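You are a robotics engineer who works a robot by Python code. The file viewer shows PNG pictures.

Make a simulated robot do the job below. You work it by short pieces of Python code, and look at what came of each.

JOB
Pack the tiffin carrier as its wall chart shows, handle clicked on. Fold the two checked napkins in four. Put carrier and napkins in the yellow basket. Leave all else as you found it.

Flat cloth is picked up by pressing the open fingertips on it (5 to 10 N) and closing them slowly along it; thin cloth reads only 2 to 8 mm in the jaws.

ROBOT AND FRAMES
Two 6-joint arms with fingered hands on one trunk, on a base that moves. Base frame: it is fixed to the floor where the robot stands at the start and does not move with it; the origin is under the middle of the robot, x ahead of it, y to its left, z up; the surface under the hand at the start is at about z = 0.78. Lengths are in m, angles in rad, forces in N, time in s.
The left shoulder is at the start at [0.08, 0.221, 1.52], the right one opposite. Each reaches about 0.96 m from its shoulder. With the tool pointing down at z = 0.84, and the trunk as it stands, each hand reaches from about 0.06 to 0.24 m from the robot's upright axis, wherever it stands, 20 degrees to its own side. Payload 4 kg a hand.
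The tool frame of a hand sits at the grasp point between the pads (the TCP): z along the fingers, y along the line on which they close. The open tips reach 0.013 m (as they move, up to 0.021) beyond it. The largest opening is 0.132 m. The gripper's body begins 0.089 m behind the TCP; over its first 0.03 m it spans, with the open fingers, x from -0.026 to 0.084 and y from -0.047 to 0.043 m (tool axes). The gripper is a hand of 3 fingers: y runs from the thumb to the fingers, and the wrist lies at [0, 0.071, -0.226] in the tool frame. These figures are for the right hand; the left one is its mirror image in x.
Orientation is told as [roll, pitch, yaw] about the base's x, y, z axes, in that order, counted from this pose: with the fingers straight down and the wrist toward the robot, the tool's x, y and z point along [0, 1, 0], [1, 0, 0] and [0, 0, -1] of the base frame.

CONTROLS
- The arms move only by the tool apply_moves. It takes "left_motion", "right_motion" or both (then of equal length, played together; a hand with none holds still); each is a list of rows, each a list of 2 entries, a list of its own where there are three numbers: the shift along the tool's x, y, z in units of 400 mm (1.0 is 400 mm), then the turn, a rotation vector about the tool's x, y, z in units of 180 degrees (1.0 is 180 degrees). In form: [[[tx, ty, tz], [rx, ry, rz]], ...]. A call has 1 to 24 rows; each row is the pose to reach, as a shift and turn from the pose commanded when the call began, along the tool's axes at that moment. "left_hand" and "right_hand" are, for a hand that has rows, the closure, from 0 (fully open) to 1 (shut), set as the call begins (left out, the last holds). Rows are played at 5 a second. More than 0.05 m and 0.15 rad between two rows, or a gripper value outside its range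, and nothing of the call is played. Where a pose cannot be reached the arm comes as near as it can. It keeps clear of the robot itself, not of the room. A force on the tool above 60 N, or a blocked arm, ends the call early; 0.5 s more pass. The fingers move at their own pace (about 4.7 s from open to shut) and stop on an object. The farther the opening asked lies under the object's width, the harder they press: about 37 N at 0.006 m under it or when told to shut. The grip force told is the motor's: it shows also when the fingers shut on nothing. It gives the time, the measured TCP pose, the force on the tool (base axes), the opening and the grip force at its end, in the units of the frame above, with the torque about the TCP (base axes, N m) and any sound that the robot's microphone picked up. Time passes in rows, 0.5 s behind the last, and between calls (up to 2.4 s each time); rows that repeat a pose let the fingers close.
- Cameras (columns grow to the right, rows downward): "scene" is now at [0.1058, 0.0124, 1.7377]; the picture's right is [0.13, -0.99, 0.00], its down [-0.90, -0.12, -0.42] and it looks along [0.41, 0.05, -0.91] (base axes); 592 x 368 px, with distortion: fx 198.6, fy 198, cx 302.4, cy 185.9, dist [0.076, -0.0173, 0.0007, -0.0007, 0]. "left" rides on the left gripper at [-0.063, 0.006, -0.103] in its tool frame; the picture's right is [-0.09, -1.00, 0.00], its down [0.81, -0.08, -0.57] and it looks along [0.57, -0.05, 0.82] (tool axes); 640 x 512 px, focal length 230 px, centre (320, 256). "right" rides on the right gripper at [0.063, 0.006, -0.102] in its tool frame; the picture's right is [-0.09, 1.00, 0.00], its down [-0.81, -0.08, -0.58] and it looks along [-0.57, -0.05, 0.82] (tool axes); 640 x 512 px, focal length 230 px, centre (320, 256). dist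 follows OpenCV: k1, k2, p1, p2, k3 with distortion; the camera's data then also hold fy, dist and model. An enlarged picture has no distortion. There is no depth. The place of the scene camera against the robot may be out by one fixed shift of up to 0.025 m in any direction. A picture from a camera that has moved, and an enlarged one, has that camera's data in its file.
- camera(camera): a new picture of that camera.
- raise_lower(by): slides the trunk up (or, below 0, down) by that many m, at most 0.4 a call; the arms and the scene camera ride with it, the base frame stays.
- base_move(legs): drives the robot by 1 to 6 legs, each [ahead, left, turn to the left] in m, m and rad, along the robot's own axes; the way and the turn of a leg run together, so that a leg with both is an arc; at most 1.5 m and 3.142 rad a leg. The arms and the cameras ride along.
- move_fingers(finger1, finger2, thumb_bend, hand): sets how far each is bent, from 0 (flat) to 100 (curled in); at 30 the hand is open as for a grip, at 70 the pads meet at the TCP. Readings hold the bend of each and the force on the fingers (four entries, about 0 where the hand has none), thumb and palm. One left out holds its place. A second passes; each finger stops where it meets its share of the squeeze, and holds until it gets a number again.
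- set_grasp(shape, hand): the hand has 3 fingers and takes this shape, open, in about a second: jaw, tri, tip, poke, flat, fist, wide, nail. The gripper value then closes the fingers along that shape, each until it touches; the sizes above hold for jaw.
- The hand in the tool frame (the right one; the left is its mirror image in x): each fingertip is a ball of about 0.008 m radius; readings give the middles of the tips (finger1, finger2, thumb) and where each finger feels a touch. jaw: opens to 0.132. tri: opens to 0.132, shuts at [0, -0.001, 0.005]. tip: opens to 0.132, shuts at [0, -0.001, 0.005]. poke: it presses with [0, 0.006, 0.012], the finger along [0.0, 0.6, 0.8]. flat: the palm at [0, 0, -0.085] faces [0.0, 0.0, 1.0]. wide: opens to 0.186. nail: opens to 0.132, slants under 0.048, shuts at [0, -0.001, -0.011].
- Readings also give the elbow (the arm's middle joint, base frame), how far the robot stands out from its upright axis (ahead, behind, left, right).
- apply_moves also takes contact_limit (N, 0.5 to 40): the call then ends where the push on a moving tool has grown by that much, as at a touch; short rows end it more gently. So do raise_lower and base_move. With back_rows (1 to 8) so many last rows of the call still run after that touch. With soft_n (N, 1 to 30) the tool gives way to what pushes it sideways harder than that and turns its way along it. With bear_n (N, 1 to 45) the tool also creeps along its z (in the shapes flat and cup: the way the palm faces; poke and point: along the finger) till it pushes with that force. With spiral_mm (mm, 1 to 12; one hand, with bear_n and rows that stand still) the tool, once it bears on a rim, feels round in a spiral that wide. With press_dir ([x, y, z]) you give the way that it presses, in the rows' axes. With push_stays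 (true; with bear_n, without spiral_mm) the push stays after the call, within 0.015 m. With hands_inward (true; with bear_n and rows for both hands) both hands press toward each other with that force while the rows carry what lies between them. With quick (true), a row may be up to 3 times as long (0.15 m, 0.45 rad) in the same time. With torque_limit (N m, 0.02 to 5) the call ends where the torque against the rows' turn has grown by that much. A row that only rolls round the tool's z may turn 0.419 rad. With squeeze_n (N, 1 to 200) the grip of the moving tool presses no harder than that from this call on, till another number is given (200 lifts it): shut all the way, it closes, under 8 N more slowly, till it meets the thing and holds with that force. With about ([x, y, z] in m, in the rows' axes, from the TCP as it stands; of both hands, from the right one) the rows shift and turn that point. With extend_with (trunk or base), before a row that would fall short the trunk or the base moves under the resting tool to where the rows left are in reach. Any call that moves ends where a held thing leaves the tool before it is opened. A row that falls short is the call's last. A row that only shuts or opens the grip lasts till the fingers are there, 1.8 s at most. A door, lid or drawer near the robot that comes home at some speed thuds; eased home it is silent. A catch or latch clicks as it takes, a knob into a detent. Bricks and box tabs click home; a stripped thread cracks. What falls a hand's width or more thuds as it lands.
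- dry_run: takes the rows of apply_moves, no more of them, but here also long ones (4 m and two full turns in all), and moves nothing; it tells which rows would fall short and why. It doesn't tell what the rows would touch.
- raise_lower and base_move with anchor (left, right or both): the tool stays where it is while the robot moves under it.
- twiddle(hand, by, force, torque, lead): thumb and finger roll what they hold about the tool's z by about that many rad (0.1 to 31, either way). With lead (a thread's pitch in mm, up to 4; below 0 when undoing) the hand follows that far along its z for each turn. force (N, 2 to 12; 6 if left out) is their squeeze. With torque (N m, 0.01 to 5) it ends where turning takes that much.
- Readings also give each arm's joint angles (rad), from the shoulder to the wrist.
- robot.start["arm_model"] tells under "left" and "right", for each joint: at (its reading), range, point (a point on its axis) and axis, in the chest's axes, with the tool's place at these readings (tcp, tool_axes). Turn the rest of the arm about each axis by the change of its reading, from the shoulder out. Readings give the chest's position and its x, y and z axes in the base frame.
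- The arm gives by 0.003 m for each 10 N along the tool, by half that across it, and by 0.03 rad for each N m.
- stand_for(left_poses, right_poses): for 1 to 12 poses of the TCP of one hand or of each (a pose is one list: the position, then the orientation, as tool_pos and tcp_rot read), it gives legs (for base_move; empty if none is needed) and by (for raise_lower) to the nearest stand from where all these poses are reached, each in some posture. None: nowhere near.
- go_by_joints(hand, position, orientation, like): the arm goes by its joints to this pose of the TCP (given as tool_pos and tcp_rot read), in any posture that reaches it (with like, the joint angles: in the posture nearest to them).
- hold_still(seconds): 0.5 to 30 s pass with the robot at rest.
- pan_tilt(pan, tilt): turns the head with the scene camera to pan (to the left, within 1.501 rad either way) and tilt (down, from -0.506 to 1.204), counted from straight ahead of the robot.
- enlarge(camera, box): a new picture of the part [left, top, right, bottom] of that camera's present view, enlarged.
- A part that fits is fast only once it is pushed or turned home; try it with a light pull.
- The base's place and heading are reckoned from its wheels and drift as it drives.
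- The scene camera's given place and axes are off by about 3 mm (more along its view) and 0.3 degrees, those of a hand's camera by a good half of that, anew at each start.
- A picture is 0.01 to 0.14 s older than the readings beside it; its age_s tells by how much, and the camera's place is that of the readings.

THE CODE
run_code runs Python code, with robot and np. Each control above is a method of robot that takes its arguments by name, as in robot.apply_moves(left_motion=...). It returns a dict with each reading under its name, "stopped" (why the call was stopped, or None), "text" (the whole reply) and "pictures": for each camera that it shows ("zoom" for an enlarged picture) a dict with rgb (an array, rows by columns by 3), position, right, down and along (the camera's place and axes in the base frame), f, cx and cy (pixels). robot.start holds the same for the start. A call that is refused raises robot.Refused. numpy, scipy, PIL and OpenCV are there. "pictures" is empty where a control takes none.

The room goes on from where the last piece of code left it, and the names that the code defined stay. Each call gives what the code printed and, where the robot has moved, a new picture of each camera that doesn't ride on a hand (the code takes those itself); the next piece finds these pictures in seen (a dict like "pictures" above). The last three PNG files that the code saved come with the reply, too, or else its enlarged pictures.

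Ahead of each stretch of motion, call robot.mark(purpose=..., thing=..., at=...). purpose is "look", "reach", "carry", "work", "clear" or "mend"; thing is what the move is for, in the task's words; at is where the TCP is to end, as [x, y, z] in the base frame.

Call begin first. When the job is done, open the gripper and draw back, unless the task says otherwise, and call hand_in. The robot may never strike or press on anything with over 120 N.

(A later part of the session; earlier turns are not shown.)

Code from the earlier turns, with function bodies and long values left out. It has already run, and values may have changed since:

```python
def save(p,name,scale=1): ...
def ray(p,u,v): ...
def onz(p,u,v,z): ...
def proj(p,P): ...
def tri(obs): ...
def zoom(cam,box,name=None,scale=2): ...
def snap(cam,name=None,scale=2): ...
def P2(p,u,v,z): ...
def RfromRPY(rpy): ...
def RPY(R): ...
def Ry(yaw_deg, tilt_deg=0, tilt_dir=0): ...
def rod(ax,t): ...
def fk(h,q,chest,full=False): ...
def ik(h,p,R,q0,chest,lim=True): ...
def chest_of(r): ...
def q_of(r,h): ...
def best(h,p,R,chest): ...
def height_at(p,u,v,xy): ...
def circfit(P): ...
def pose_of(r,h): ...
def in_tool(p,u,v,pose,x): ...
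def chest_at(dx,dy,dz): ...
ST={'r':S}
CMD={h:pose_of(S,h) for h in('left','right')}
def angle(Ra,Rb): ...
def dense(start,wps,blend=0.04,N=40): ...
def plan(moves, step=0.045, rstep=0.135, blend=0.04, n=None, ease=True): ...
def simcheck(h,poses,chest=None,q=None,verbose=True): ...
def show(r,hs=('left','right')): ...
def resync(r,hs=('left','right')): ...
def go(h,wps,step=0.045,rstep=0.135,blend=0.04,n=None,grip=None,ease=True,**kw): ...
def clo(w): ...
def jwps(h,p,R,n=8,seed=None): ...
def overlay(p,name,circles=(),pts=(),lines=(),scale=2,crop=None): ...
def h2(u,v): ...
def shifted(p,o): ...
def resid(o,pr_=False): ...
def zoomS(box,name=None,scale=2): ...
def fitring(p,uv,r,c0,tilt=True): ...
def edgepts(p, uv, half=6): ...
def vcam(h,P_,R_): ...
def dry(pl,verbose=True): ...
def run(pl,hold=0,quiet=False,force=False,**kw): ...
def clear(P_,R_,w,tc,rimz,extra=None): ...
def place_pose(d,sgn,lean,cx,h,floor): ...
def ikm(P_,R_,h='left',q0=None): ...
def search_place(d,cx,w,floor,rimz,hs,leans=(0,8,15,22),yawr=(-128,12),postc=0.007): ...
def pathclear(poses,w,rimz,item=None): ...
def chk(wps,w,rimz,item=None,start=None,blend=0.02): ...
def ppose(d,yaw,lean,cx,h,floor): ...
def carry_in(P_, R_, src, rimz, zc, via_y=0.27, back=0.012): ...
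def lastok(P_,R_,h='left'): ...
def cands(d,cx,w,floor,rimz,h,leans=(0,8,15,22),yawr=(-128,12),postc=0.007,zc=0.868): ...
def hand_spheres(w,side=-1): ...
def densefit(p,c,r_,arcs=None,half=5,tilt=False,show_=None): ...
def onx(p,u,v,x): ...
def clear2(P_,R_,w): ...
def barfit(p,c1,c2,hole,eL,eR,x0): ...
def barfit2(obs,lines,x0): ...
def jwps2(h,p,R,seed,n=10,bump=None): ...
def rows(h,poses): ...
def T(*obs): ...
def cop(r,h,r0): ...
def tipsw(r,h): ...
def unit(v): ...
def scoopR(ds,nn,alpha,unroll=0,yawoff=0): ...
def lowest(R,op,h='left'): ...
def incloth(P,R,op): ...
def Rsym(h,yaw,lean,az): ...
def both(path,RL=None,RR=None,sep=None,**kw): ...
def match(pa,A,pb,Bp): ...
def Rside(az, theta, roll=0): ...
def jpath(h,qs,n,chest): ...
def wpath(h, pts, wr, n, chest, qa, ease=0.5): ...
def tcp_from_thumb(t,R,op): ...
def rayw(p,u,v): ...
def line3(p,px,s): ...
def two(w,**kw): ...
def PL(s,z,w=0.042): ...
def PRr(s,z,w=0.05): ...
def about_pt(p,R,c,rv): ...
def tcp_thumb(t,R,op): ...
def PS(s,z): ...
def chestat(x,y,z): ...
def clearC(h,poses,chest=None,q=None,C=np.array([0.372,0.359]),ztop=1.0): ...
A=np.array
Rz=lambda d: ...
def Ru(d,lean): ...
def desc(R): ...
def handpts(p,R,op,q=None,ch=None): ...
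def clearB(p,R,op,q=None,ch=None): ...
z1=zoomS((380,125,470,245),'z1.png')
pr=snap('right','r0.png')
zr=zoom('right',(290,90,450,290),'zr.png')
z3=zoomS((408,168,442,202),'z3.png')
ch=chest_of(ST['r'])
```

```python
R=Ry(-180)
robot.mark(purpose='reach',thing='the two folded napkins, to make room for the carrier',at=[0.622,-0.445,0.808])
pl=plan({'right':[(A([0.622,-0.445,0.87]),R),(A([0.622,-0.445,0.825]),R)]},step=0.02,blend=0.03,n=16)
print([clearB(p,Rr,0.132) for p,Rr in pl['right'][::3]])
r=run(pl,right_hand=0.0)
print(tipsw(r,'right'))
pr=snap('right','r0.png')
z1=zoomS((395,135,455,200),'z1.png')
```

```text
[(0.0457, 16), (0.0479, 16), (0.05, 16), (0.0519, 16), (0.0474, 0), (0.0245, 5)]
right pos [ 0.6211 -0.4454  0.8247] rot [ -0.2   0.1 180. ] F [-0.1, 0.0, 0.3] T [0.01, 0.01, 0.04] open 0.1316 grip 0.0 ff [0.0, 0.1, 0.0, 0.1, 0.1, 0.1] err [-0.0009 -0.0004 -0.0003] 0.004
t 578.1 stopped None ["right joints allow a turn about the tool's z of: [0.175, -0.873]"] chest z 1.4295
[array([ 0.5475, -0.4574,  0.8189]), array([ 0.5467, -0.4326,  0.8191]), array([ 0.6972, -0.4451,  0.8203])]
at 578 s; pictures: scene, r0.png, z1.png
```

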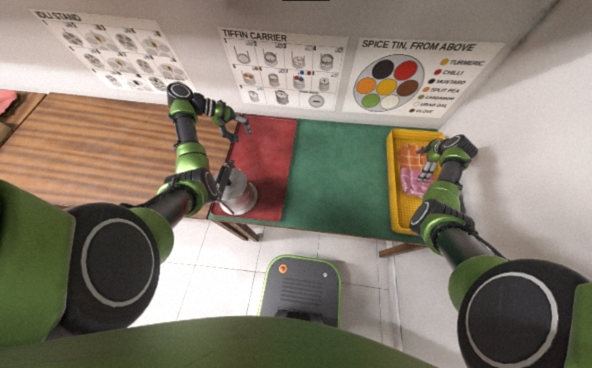

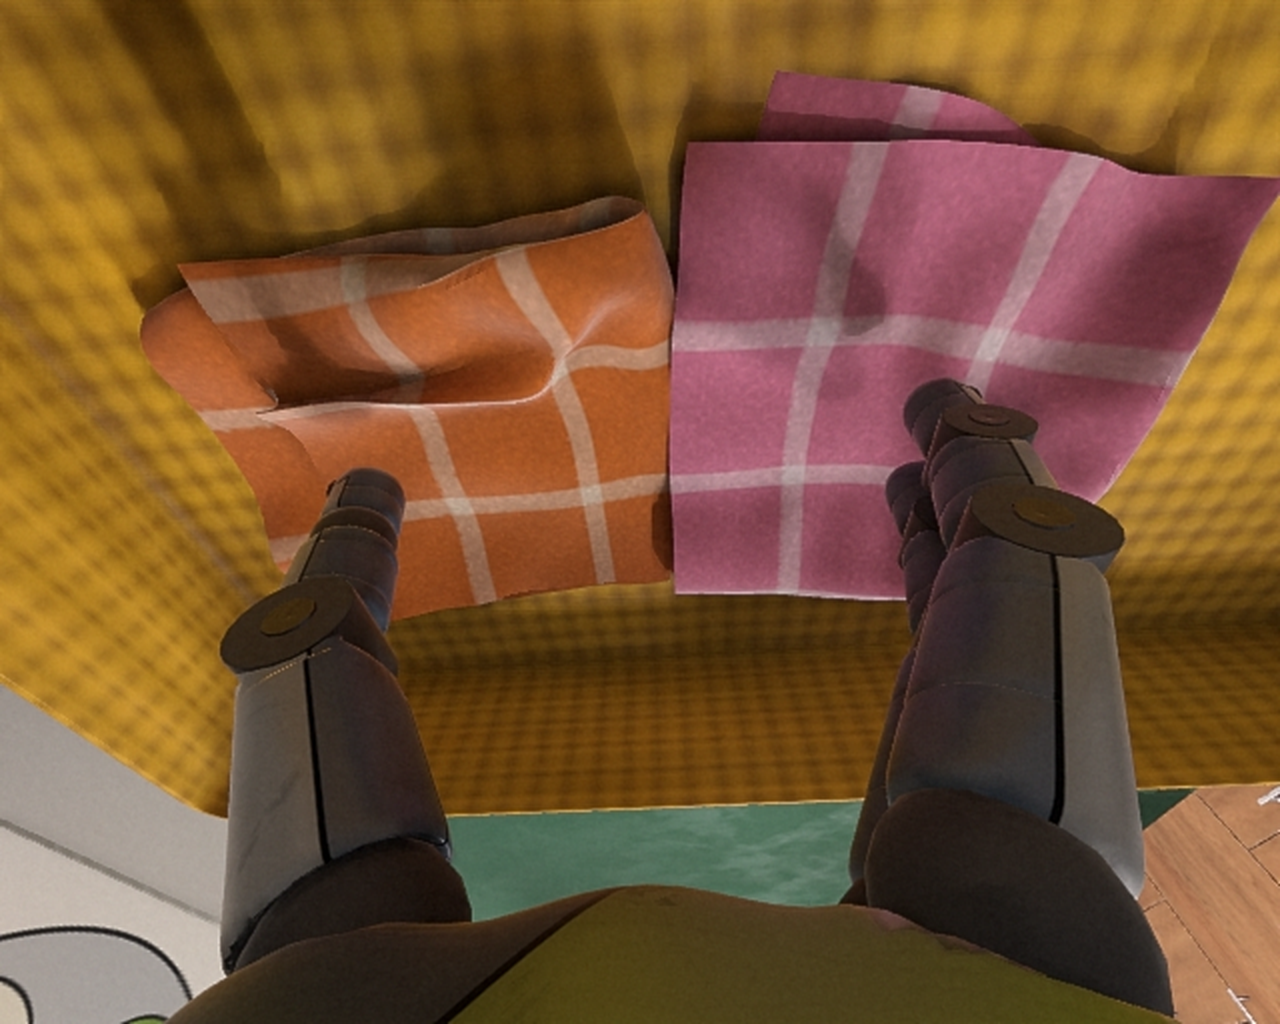

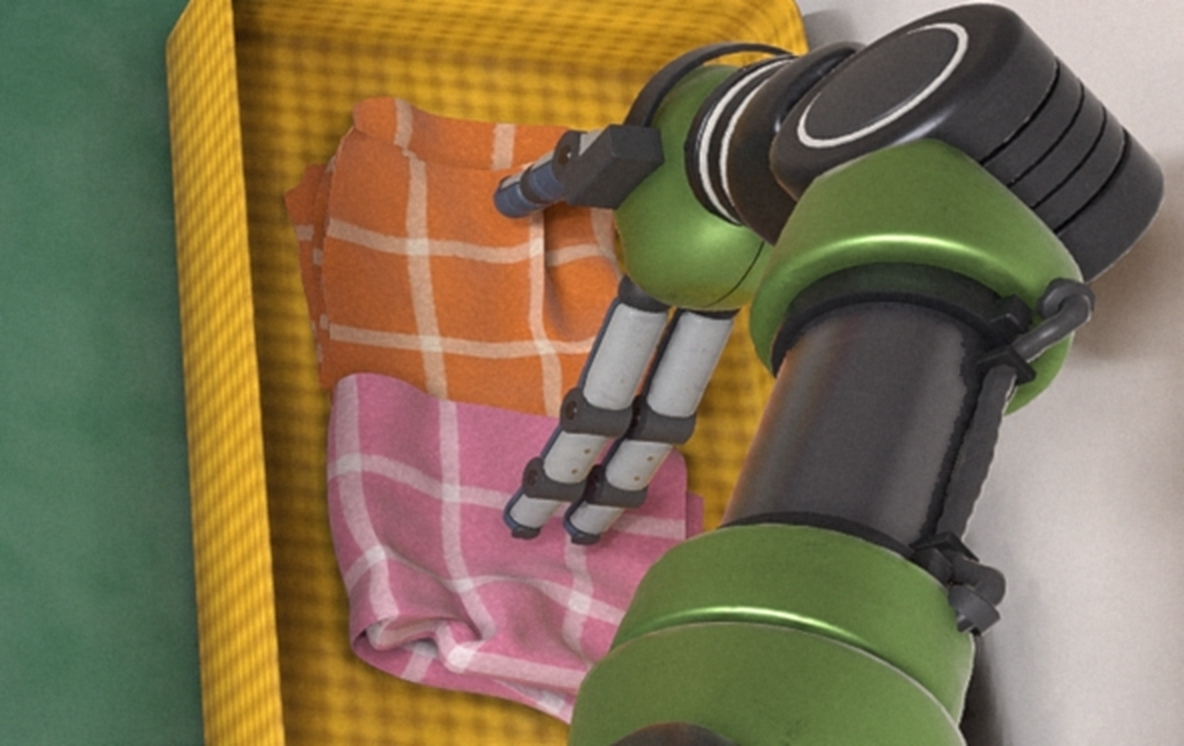

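```python
robot.mark(purpose='work',thing='the two folded napkins: slide them toward the far end of the basket',at=[0.646,-0.438,0.798])
r=go('right',[(A([0.622,-0.438,0.808]),R),(A([0.622,-0.438,0.7955]),R)],step=0.003,blend=0.005,contact_limit=3.0)
print(tipsw(r,'right'))
pr=snap('right','r0.png')
```

```text
right pos [ 0.6222 -0.4386  0.799 ] rot [ -0.2   0.1 179.9] F [-0.5, 0.5, 1.8] T [-0.03, -0.01, 0.02] open 0.1318 grip 0.0 ff [0.0, 0.0, 0.0, 0.0, 0.1, 0.0] err [ 0.0002 -0.0006  0.0035] 0.005
t 581.2 stopped stopped in row 12 (right hand): the force on the tool changed by as much as was asked; the commanded pose now lies on the row's line, as far along as the tool got ["right joints allow a turn about the tool's z of: [0.175, -0.698]", "stopped in row 12 (right hand): the force on the tool changed by as much as was asked; the commanded pose now lies on the row's line, as far along as the tool got"] chest z 1.4294
[array([ 0.5486, -0.4505,  0.7932]), array([ 0.5478, -0.4257,  0.7934]), array([ 0.697 , -0.4392,  0.7953])]
at 581 s; pictures: scene, r0.png
```

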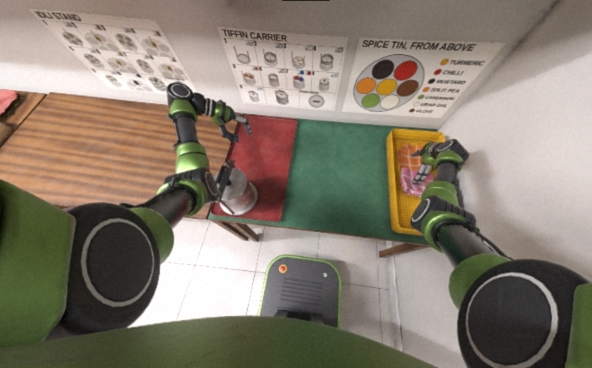

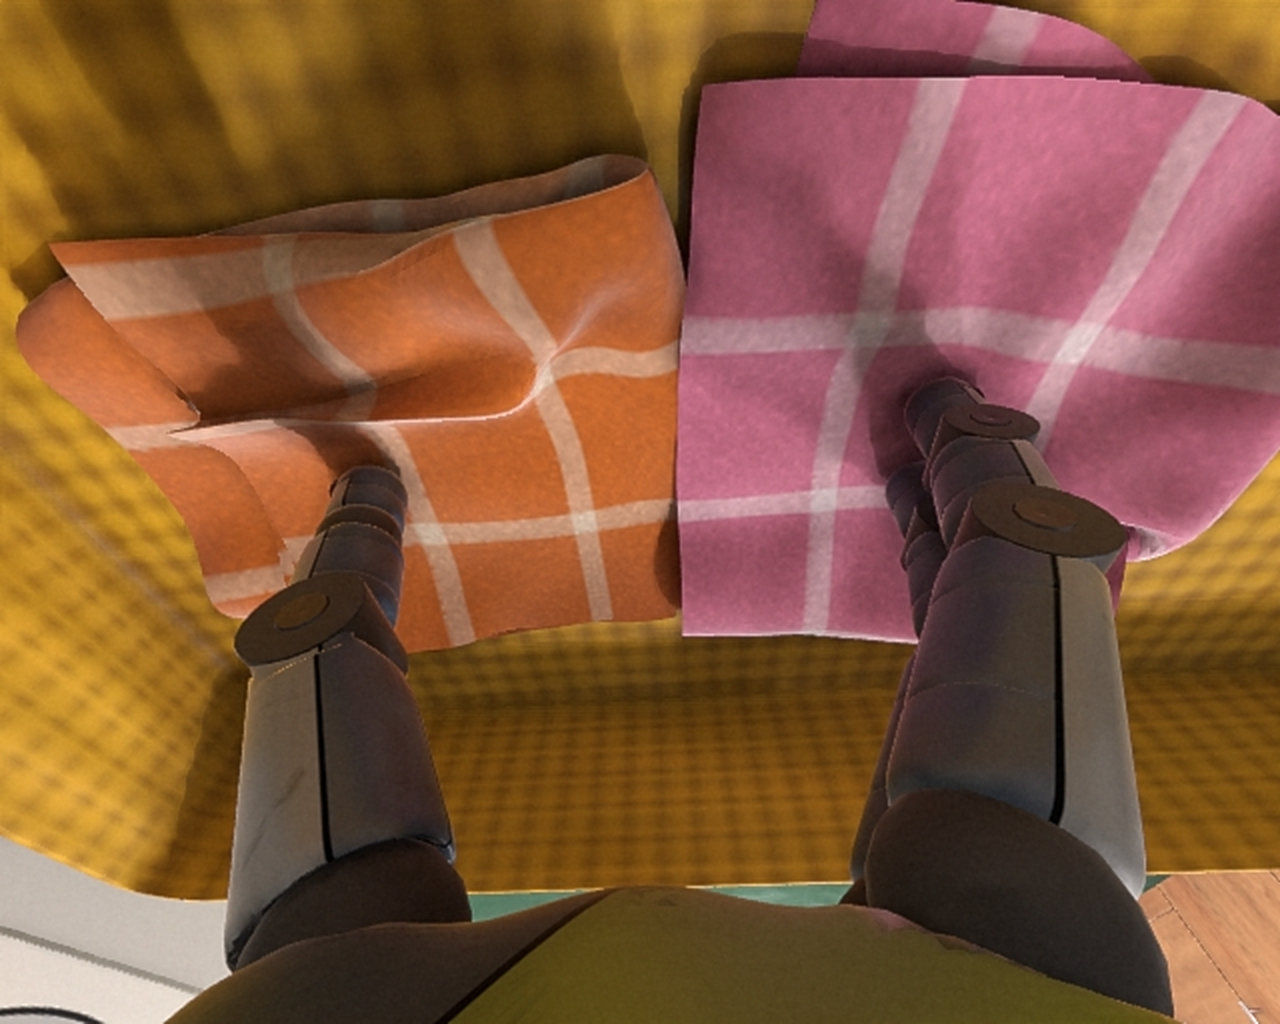

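```python
p0=CMD['right'][0].copy();print(p0)
zb=zoomS((395,135,455,200),'zb.png')
r=go('right',[(A([p0[0]+0.012,p0[1],0.7982]),R)],step=0.003)
print(tipsw(r,'right'))
pr=snap('right','r0.png')
z1=zoomS((395,135,455,200),'z1.png')
```

```text
[ 0.6222 -0.4386  0.799 ]
right pos [ 0.6333 -0.4383  0.7986] rot [  0.3   0.  179.9] F [-2.0, 0.0, 3.4] T [-0.04, -0.1, 0.04] open 0.1321 grip 0.1 ff [0.1, 0.1, 0.0, 0.0, 0.0, 0.0] err [-0.0009  0.0003  0.0004] 0.005
t 582.8 stopped None ["right joints allow a turn about the tool's z of: [0.175, -0.524]"] chest z 1.4295
[array([ 0.5591, -0.4506,  0.7941]), array([ 0.5589, -0.4254,  0.793 ]), array([ 0.7081, -0.4389,  0.7948])]
at 583 s; pictures: scene, zb.png, r0.png, z1.png
```

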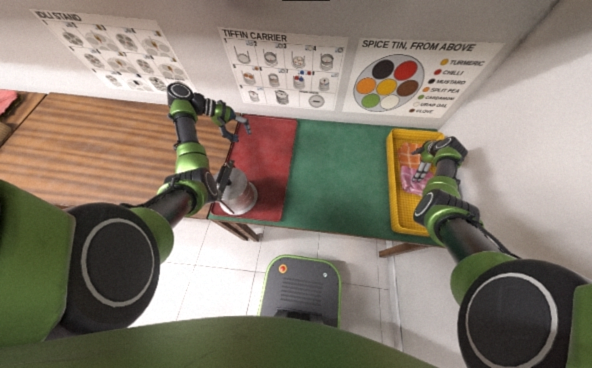

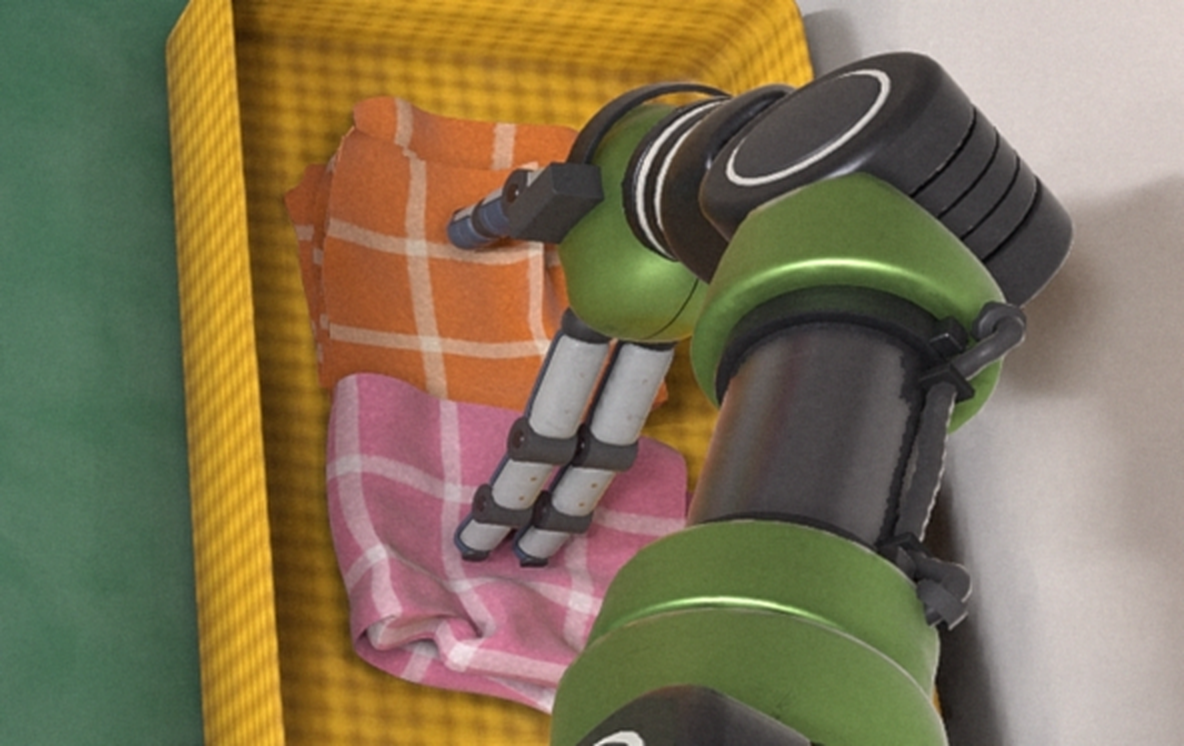

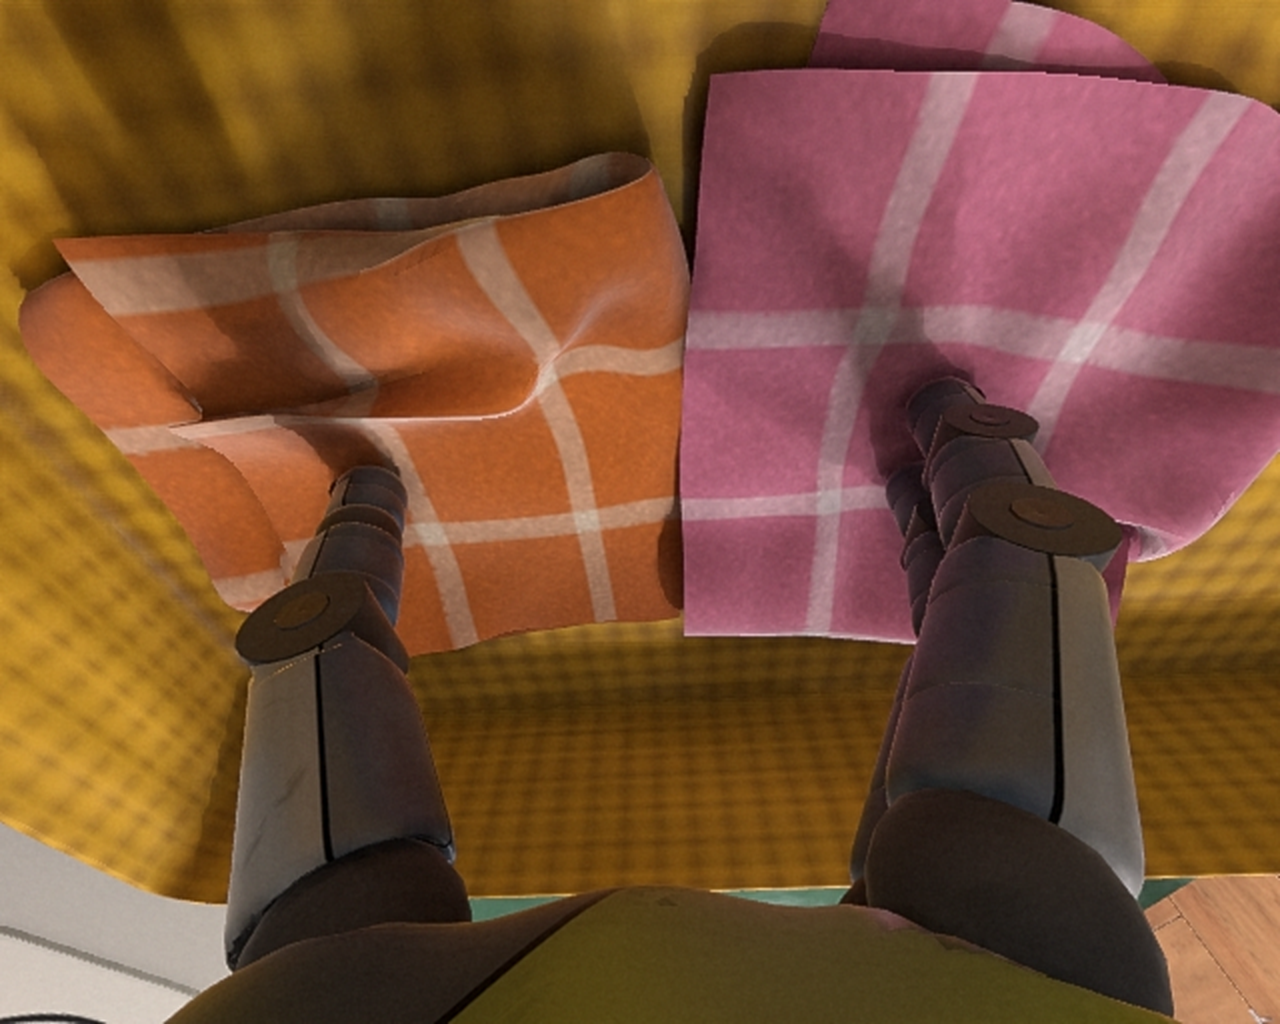

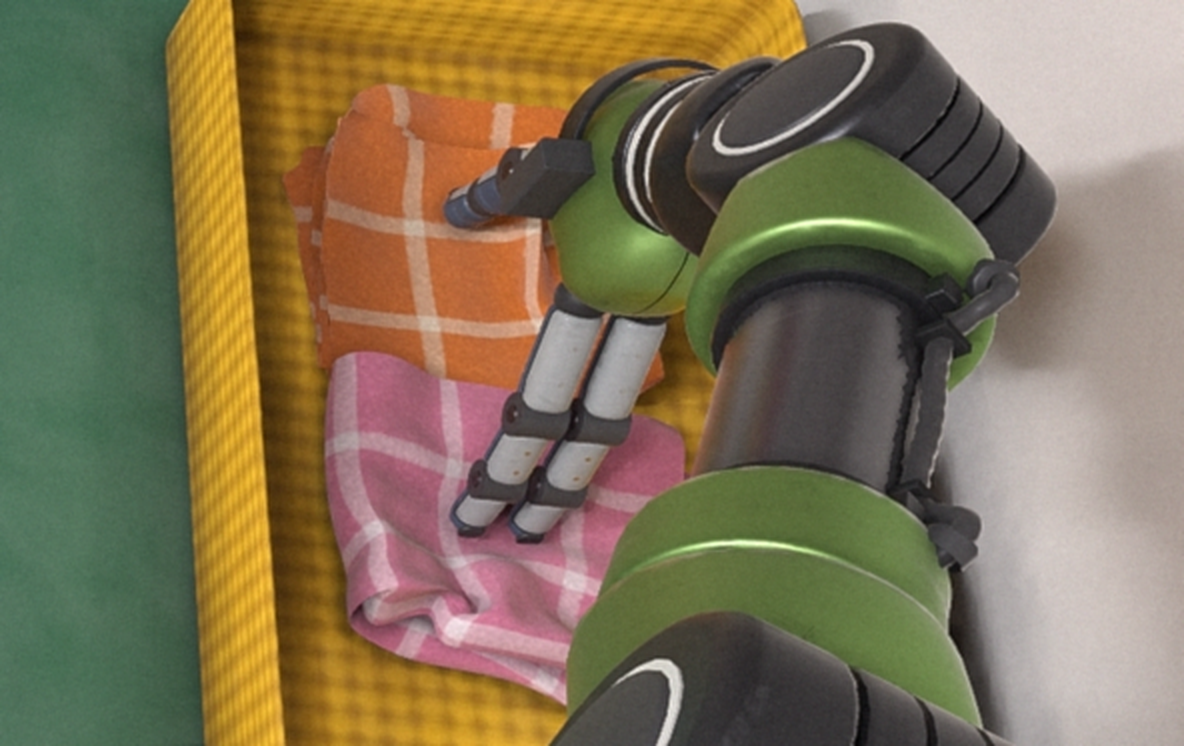

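```python
r=go('right',[(A([p0[0]+0.027,p0[1],0.7984]),R)],step=0.003)
pr0=snap('right','r0.png')
robot.mark(purpose='clear',thing='the two folded napkins',at=[0.649,-0.438,0.84])
r=go('right',[(A([p0[0]+0.027,p0[1],0.84]),R)],step=0.012)
pr=snap('right','r1.png')
z1=zoomS((395,135,455,200),'z1.png')
```

```text
right pos [ 0.649  -0.4381  0.7987] rot [  0.4   0.  179.9] F [-1.6, 0.0, 3.2] T [0.01, -0.1, 0.04] open 0.1321 grip 0.0 ff [0.0, 0.0, 0.1, 0.1, 0.0, 0.1] err [-0.0002  0.0005  0.0003] 0.007
t 584.8 stopped None ["right joints allow a turn about the tool's z of: [0.175, -0.175]"] chest z 1.4295
right pos [ 0.6479 -0.4382  0.8389] rot [  0.3   0.1 179.9] F [-0.2, 0.2, -0.8] T [-0.04, -0.04, 0.0] open 0.1318 grip 0.1 ff [0.0, 0.0, 0.1, 0.0, 0.1, 0.1] err [-0.0013  0.0004 -0.0011] 0.006
t 586.5 stopped None ["right joints allow a turn about the tool's z of: [0.175, -0.698]"] chest z 1.4295
at 586 s; pictures: scene, r0.png, r1.png, z1.png
```

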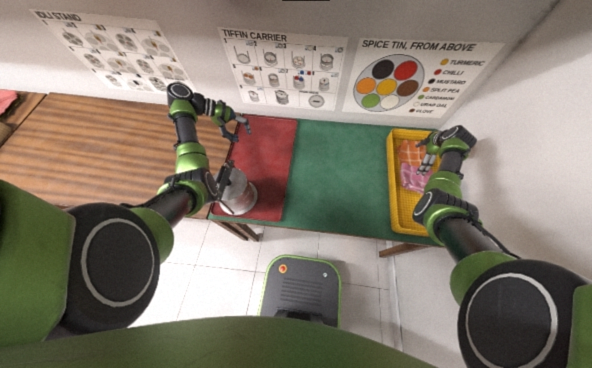

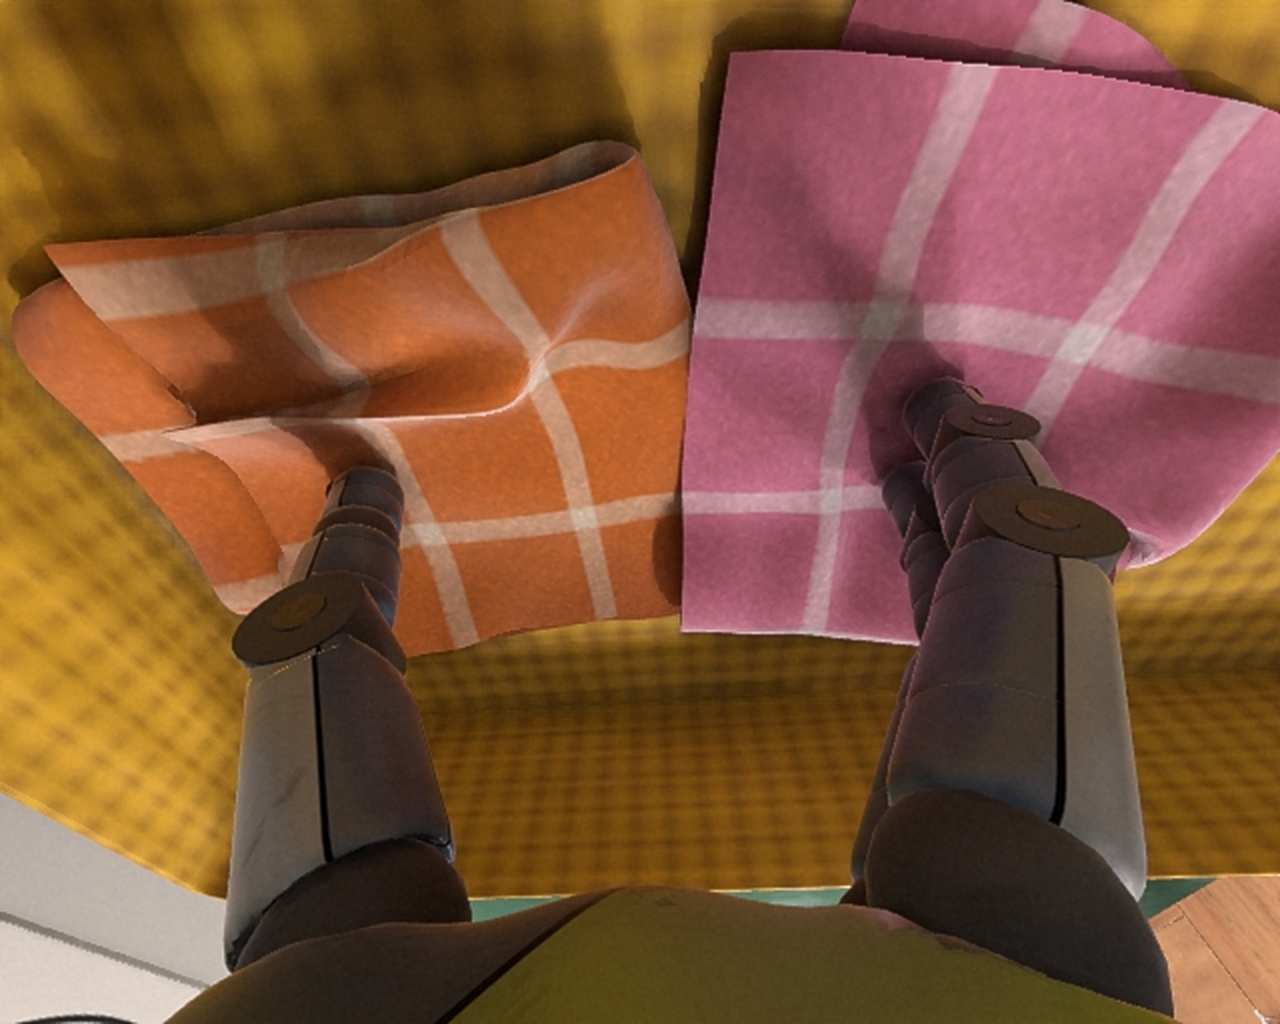

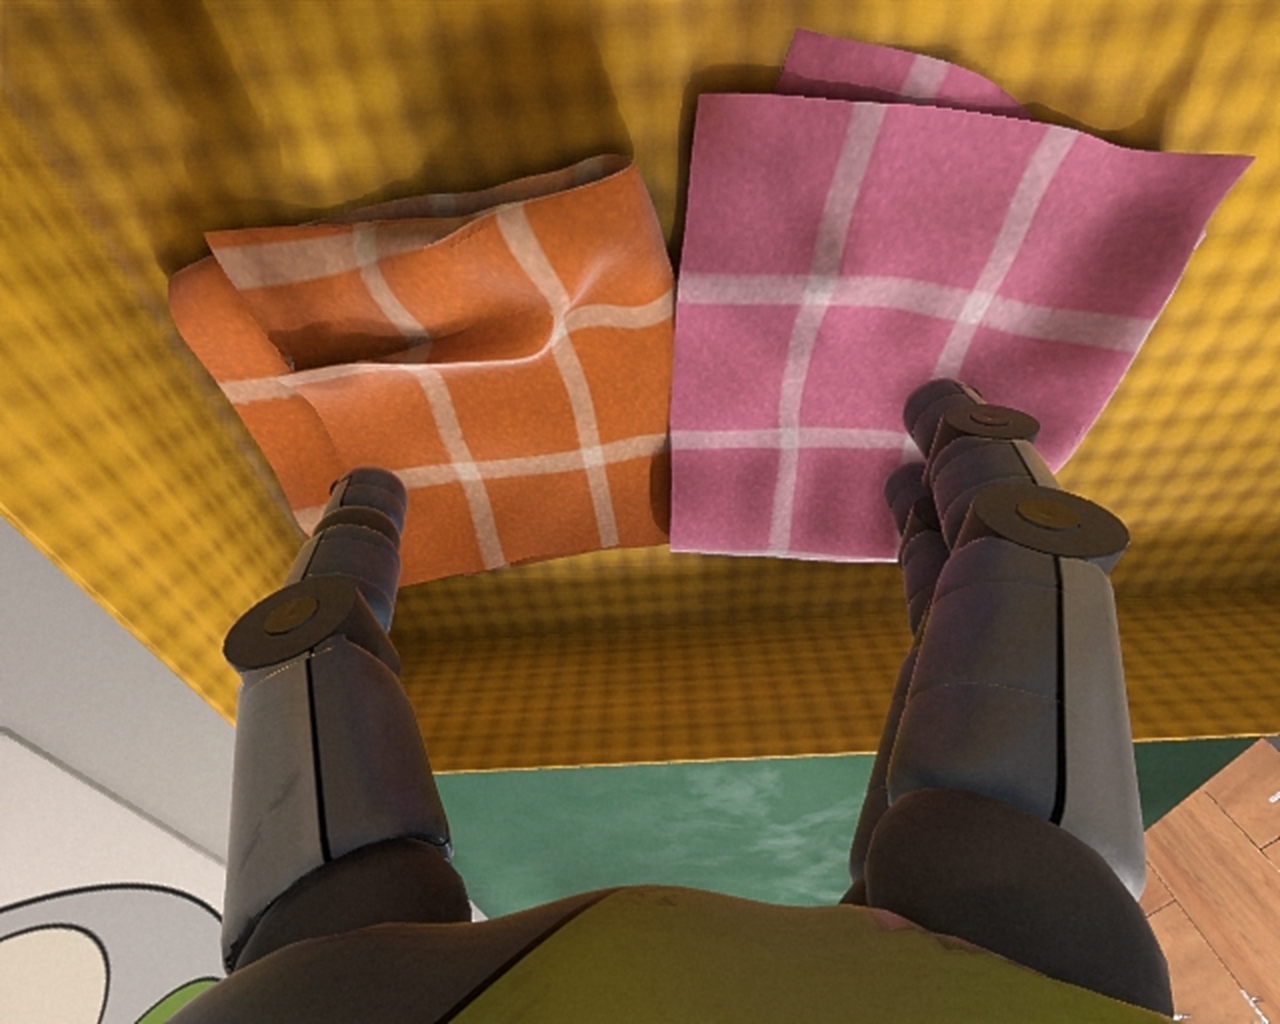

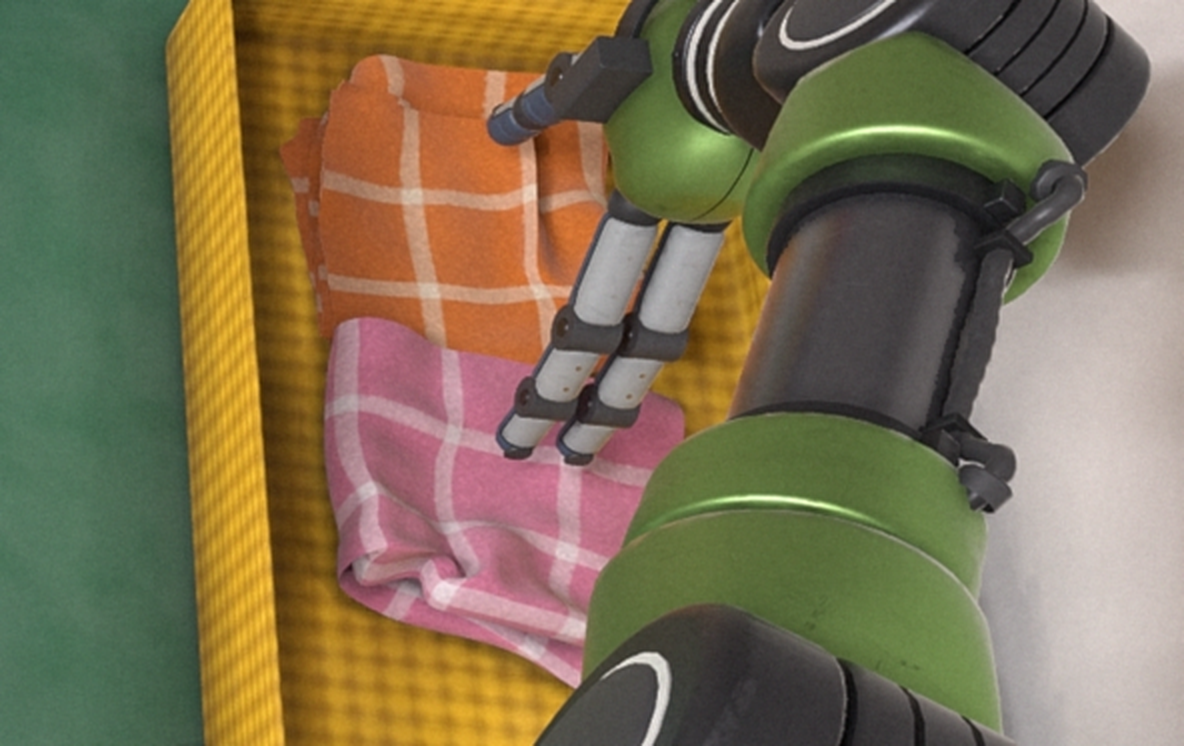

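```python
Rp=Ry(-180,7,0)
def tcpf(t,R): return A(t)-R@A([0,0.074,0.005])
w=[(tcpf([0.521,-0.462,0.835],Rp),Rp),(tcpf([0.519,-0.462,0.815],Rp),Rp)]
robot.mark(purpose='work',thing='pink napkin: pat its raised edge flat',at=list(tcpf([0.516,-0.462,0.794],Rp)))
pl=plan({'right':w},step=0.02,blend=0.02)
print([clearB(p,Rr,0.132) for p,Rr in pl['right'][::2]])
r=run(pl,quiet=True)
r=go('right',[(tcpf([0.516,-0.462,0.793],Rp),Rp)],step=0.004,contact_limit=3.0)
print(tipsw(r,'right'))
pr=snap('right','r0.png')
z1=zoomS((395,135,455,200),'z1.png')
```

```text
[(0.0395, 5), (0.0387, 0), (0.0194, 0)]
right pos [ 0.5886 -0.462   0.808 ] rot [  0.3   6.8 179.9] F [0.0, -0.4, 1.7] T [0.04, 0.13, 0.04] open 0.1318 grip 0.1 ff [0.1, 0.0, 0.0, 0.1, 0.0, 0.0] err [-0.0002  0.      0.001 ] 0.006
t 589.6 stopped None ["right joints allow a turn about the tool's z of: [0.349, -1.222]"] chest z 1.4295
[array([ 0.5155, -0.4737,  0.794 ]), array([ 0.5151, -0.45  ,  0.7937]), array([ 0.6639, -0.4624,  0.8131])]
at 590 s; pictures: scene, r0.png, z1.png
```

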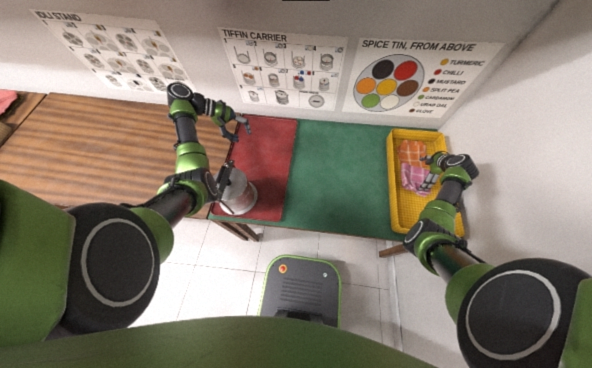

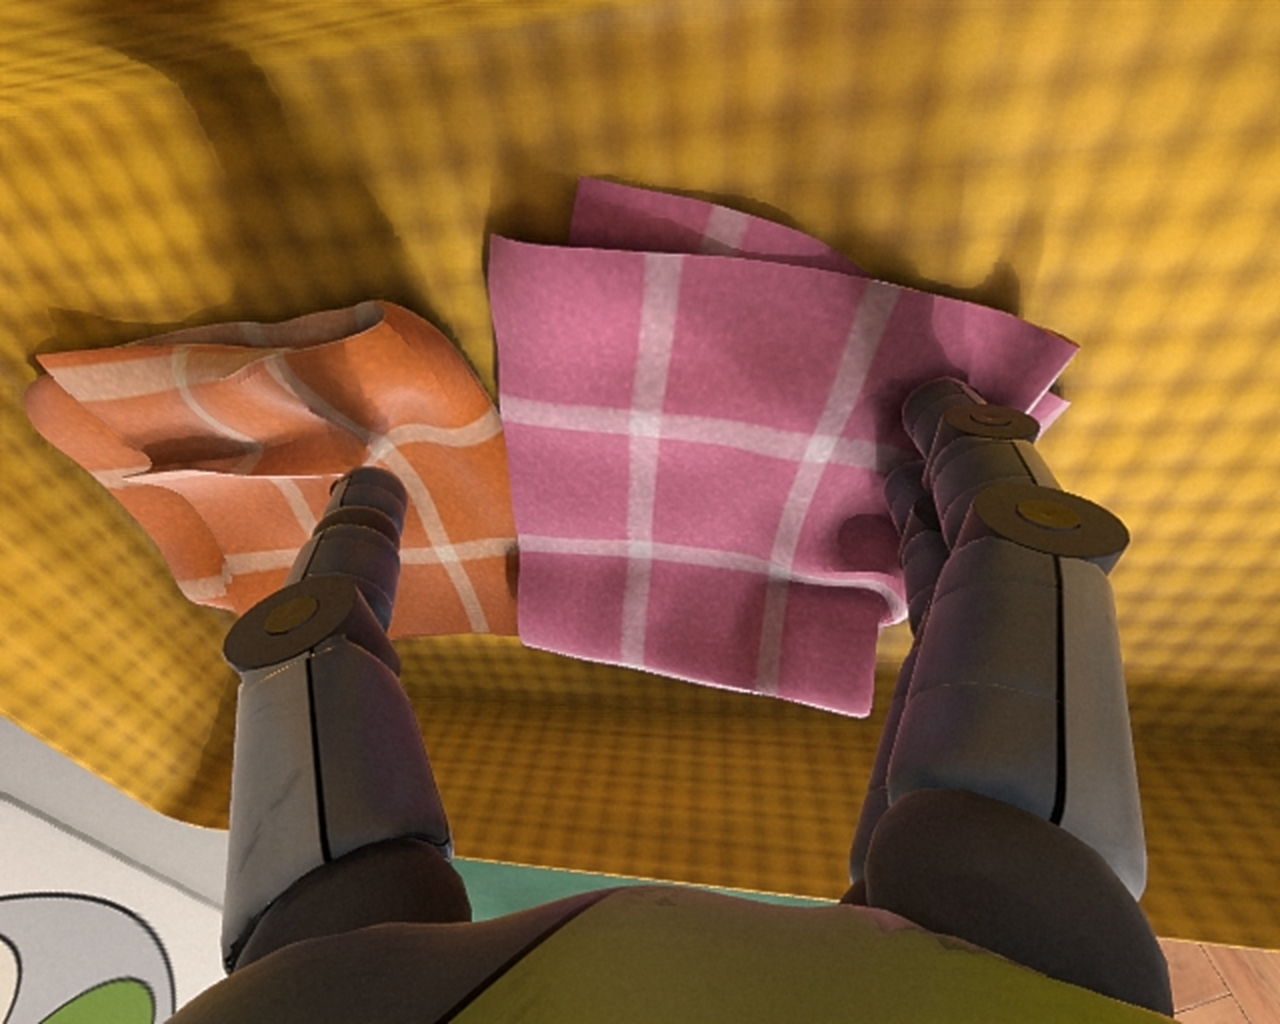

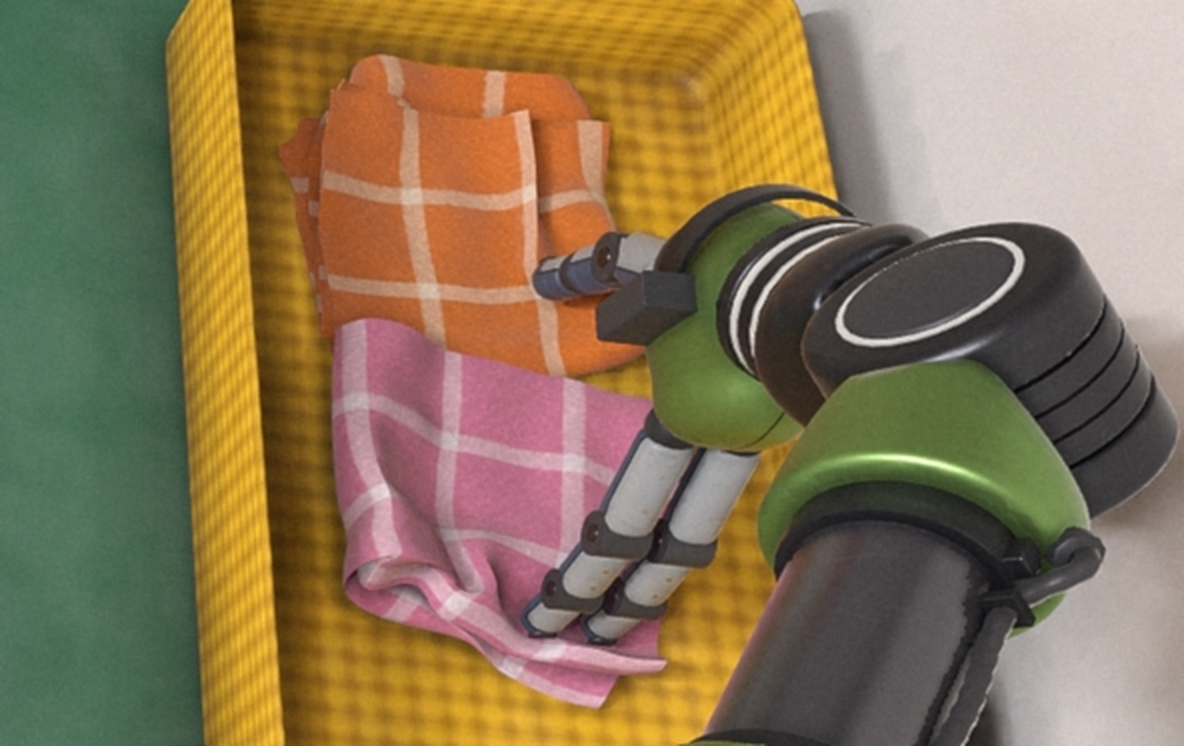

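```python
robot.mark(purpose='clear',thing='pink napkin',at=[0.589,-0.462,0.963])
r=robot.raise_lower(by=0.155);ST['r']=r;resync(r,['left','right']);show(r,['left','right'])
ch=chest_of(ST['r'])
pr=snap('right','r0.png')
z1=zoomS((370,130,470,250),'z1.png')
z2=zoomS((205,165,285,240),'z2.png')
```

```text
left pos [0.5954 0.3558 1.105 ] rot [  7.4  20.6 111.5] F [0.3, 0.4, -0.9] T [-0.11, 0.04, -0.01] open 0.0442 grip 0.1 ff [0.0, 0.0, 0.1, 0.1, 0.1, 0.0] err [0. 0. 0.] 0.000
right pos [ 0.5883 -0.4619  0.9613] rot [  0.3   6.9 179.9] F [-0.2, -0.2, -0.5] T [0.04, -0.04, 0.05] open 0.1318 grip 0.1 ff [0.1, 0.0, 0.0, 0.0, 0.0, 0.0] err [0. 0. 0.] 0.000
t 592.2 stopped None [] chest z 1.5843
at 592 s; pictures: scene, r0.png, z1.png, z2.png
```

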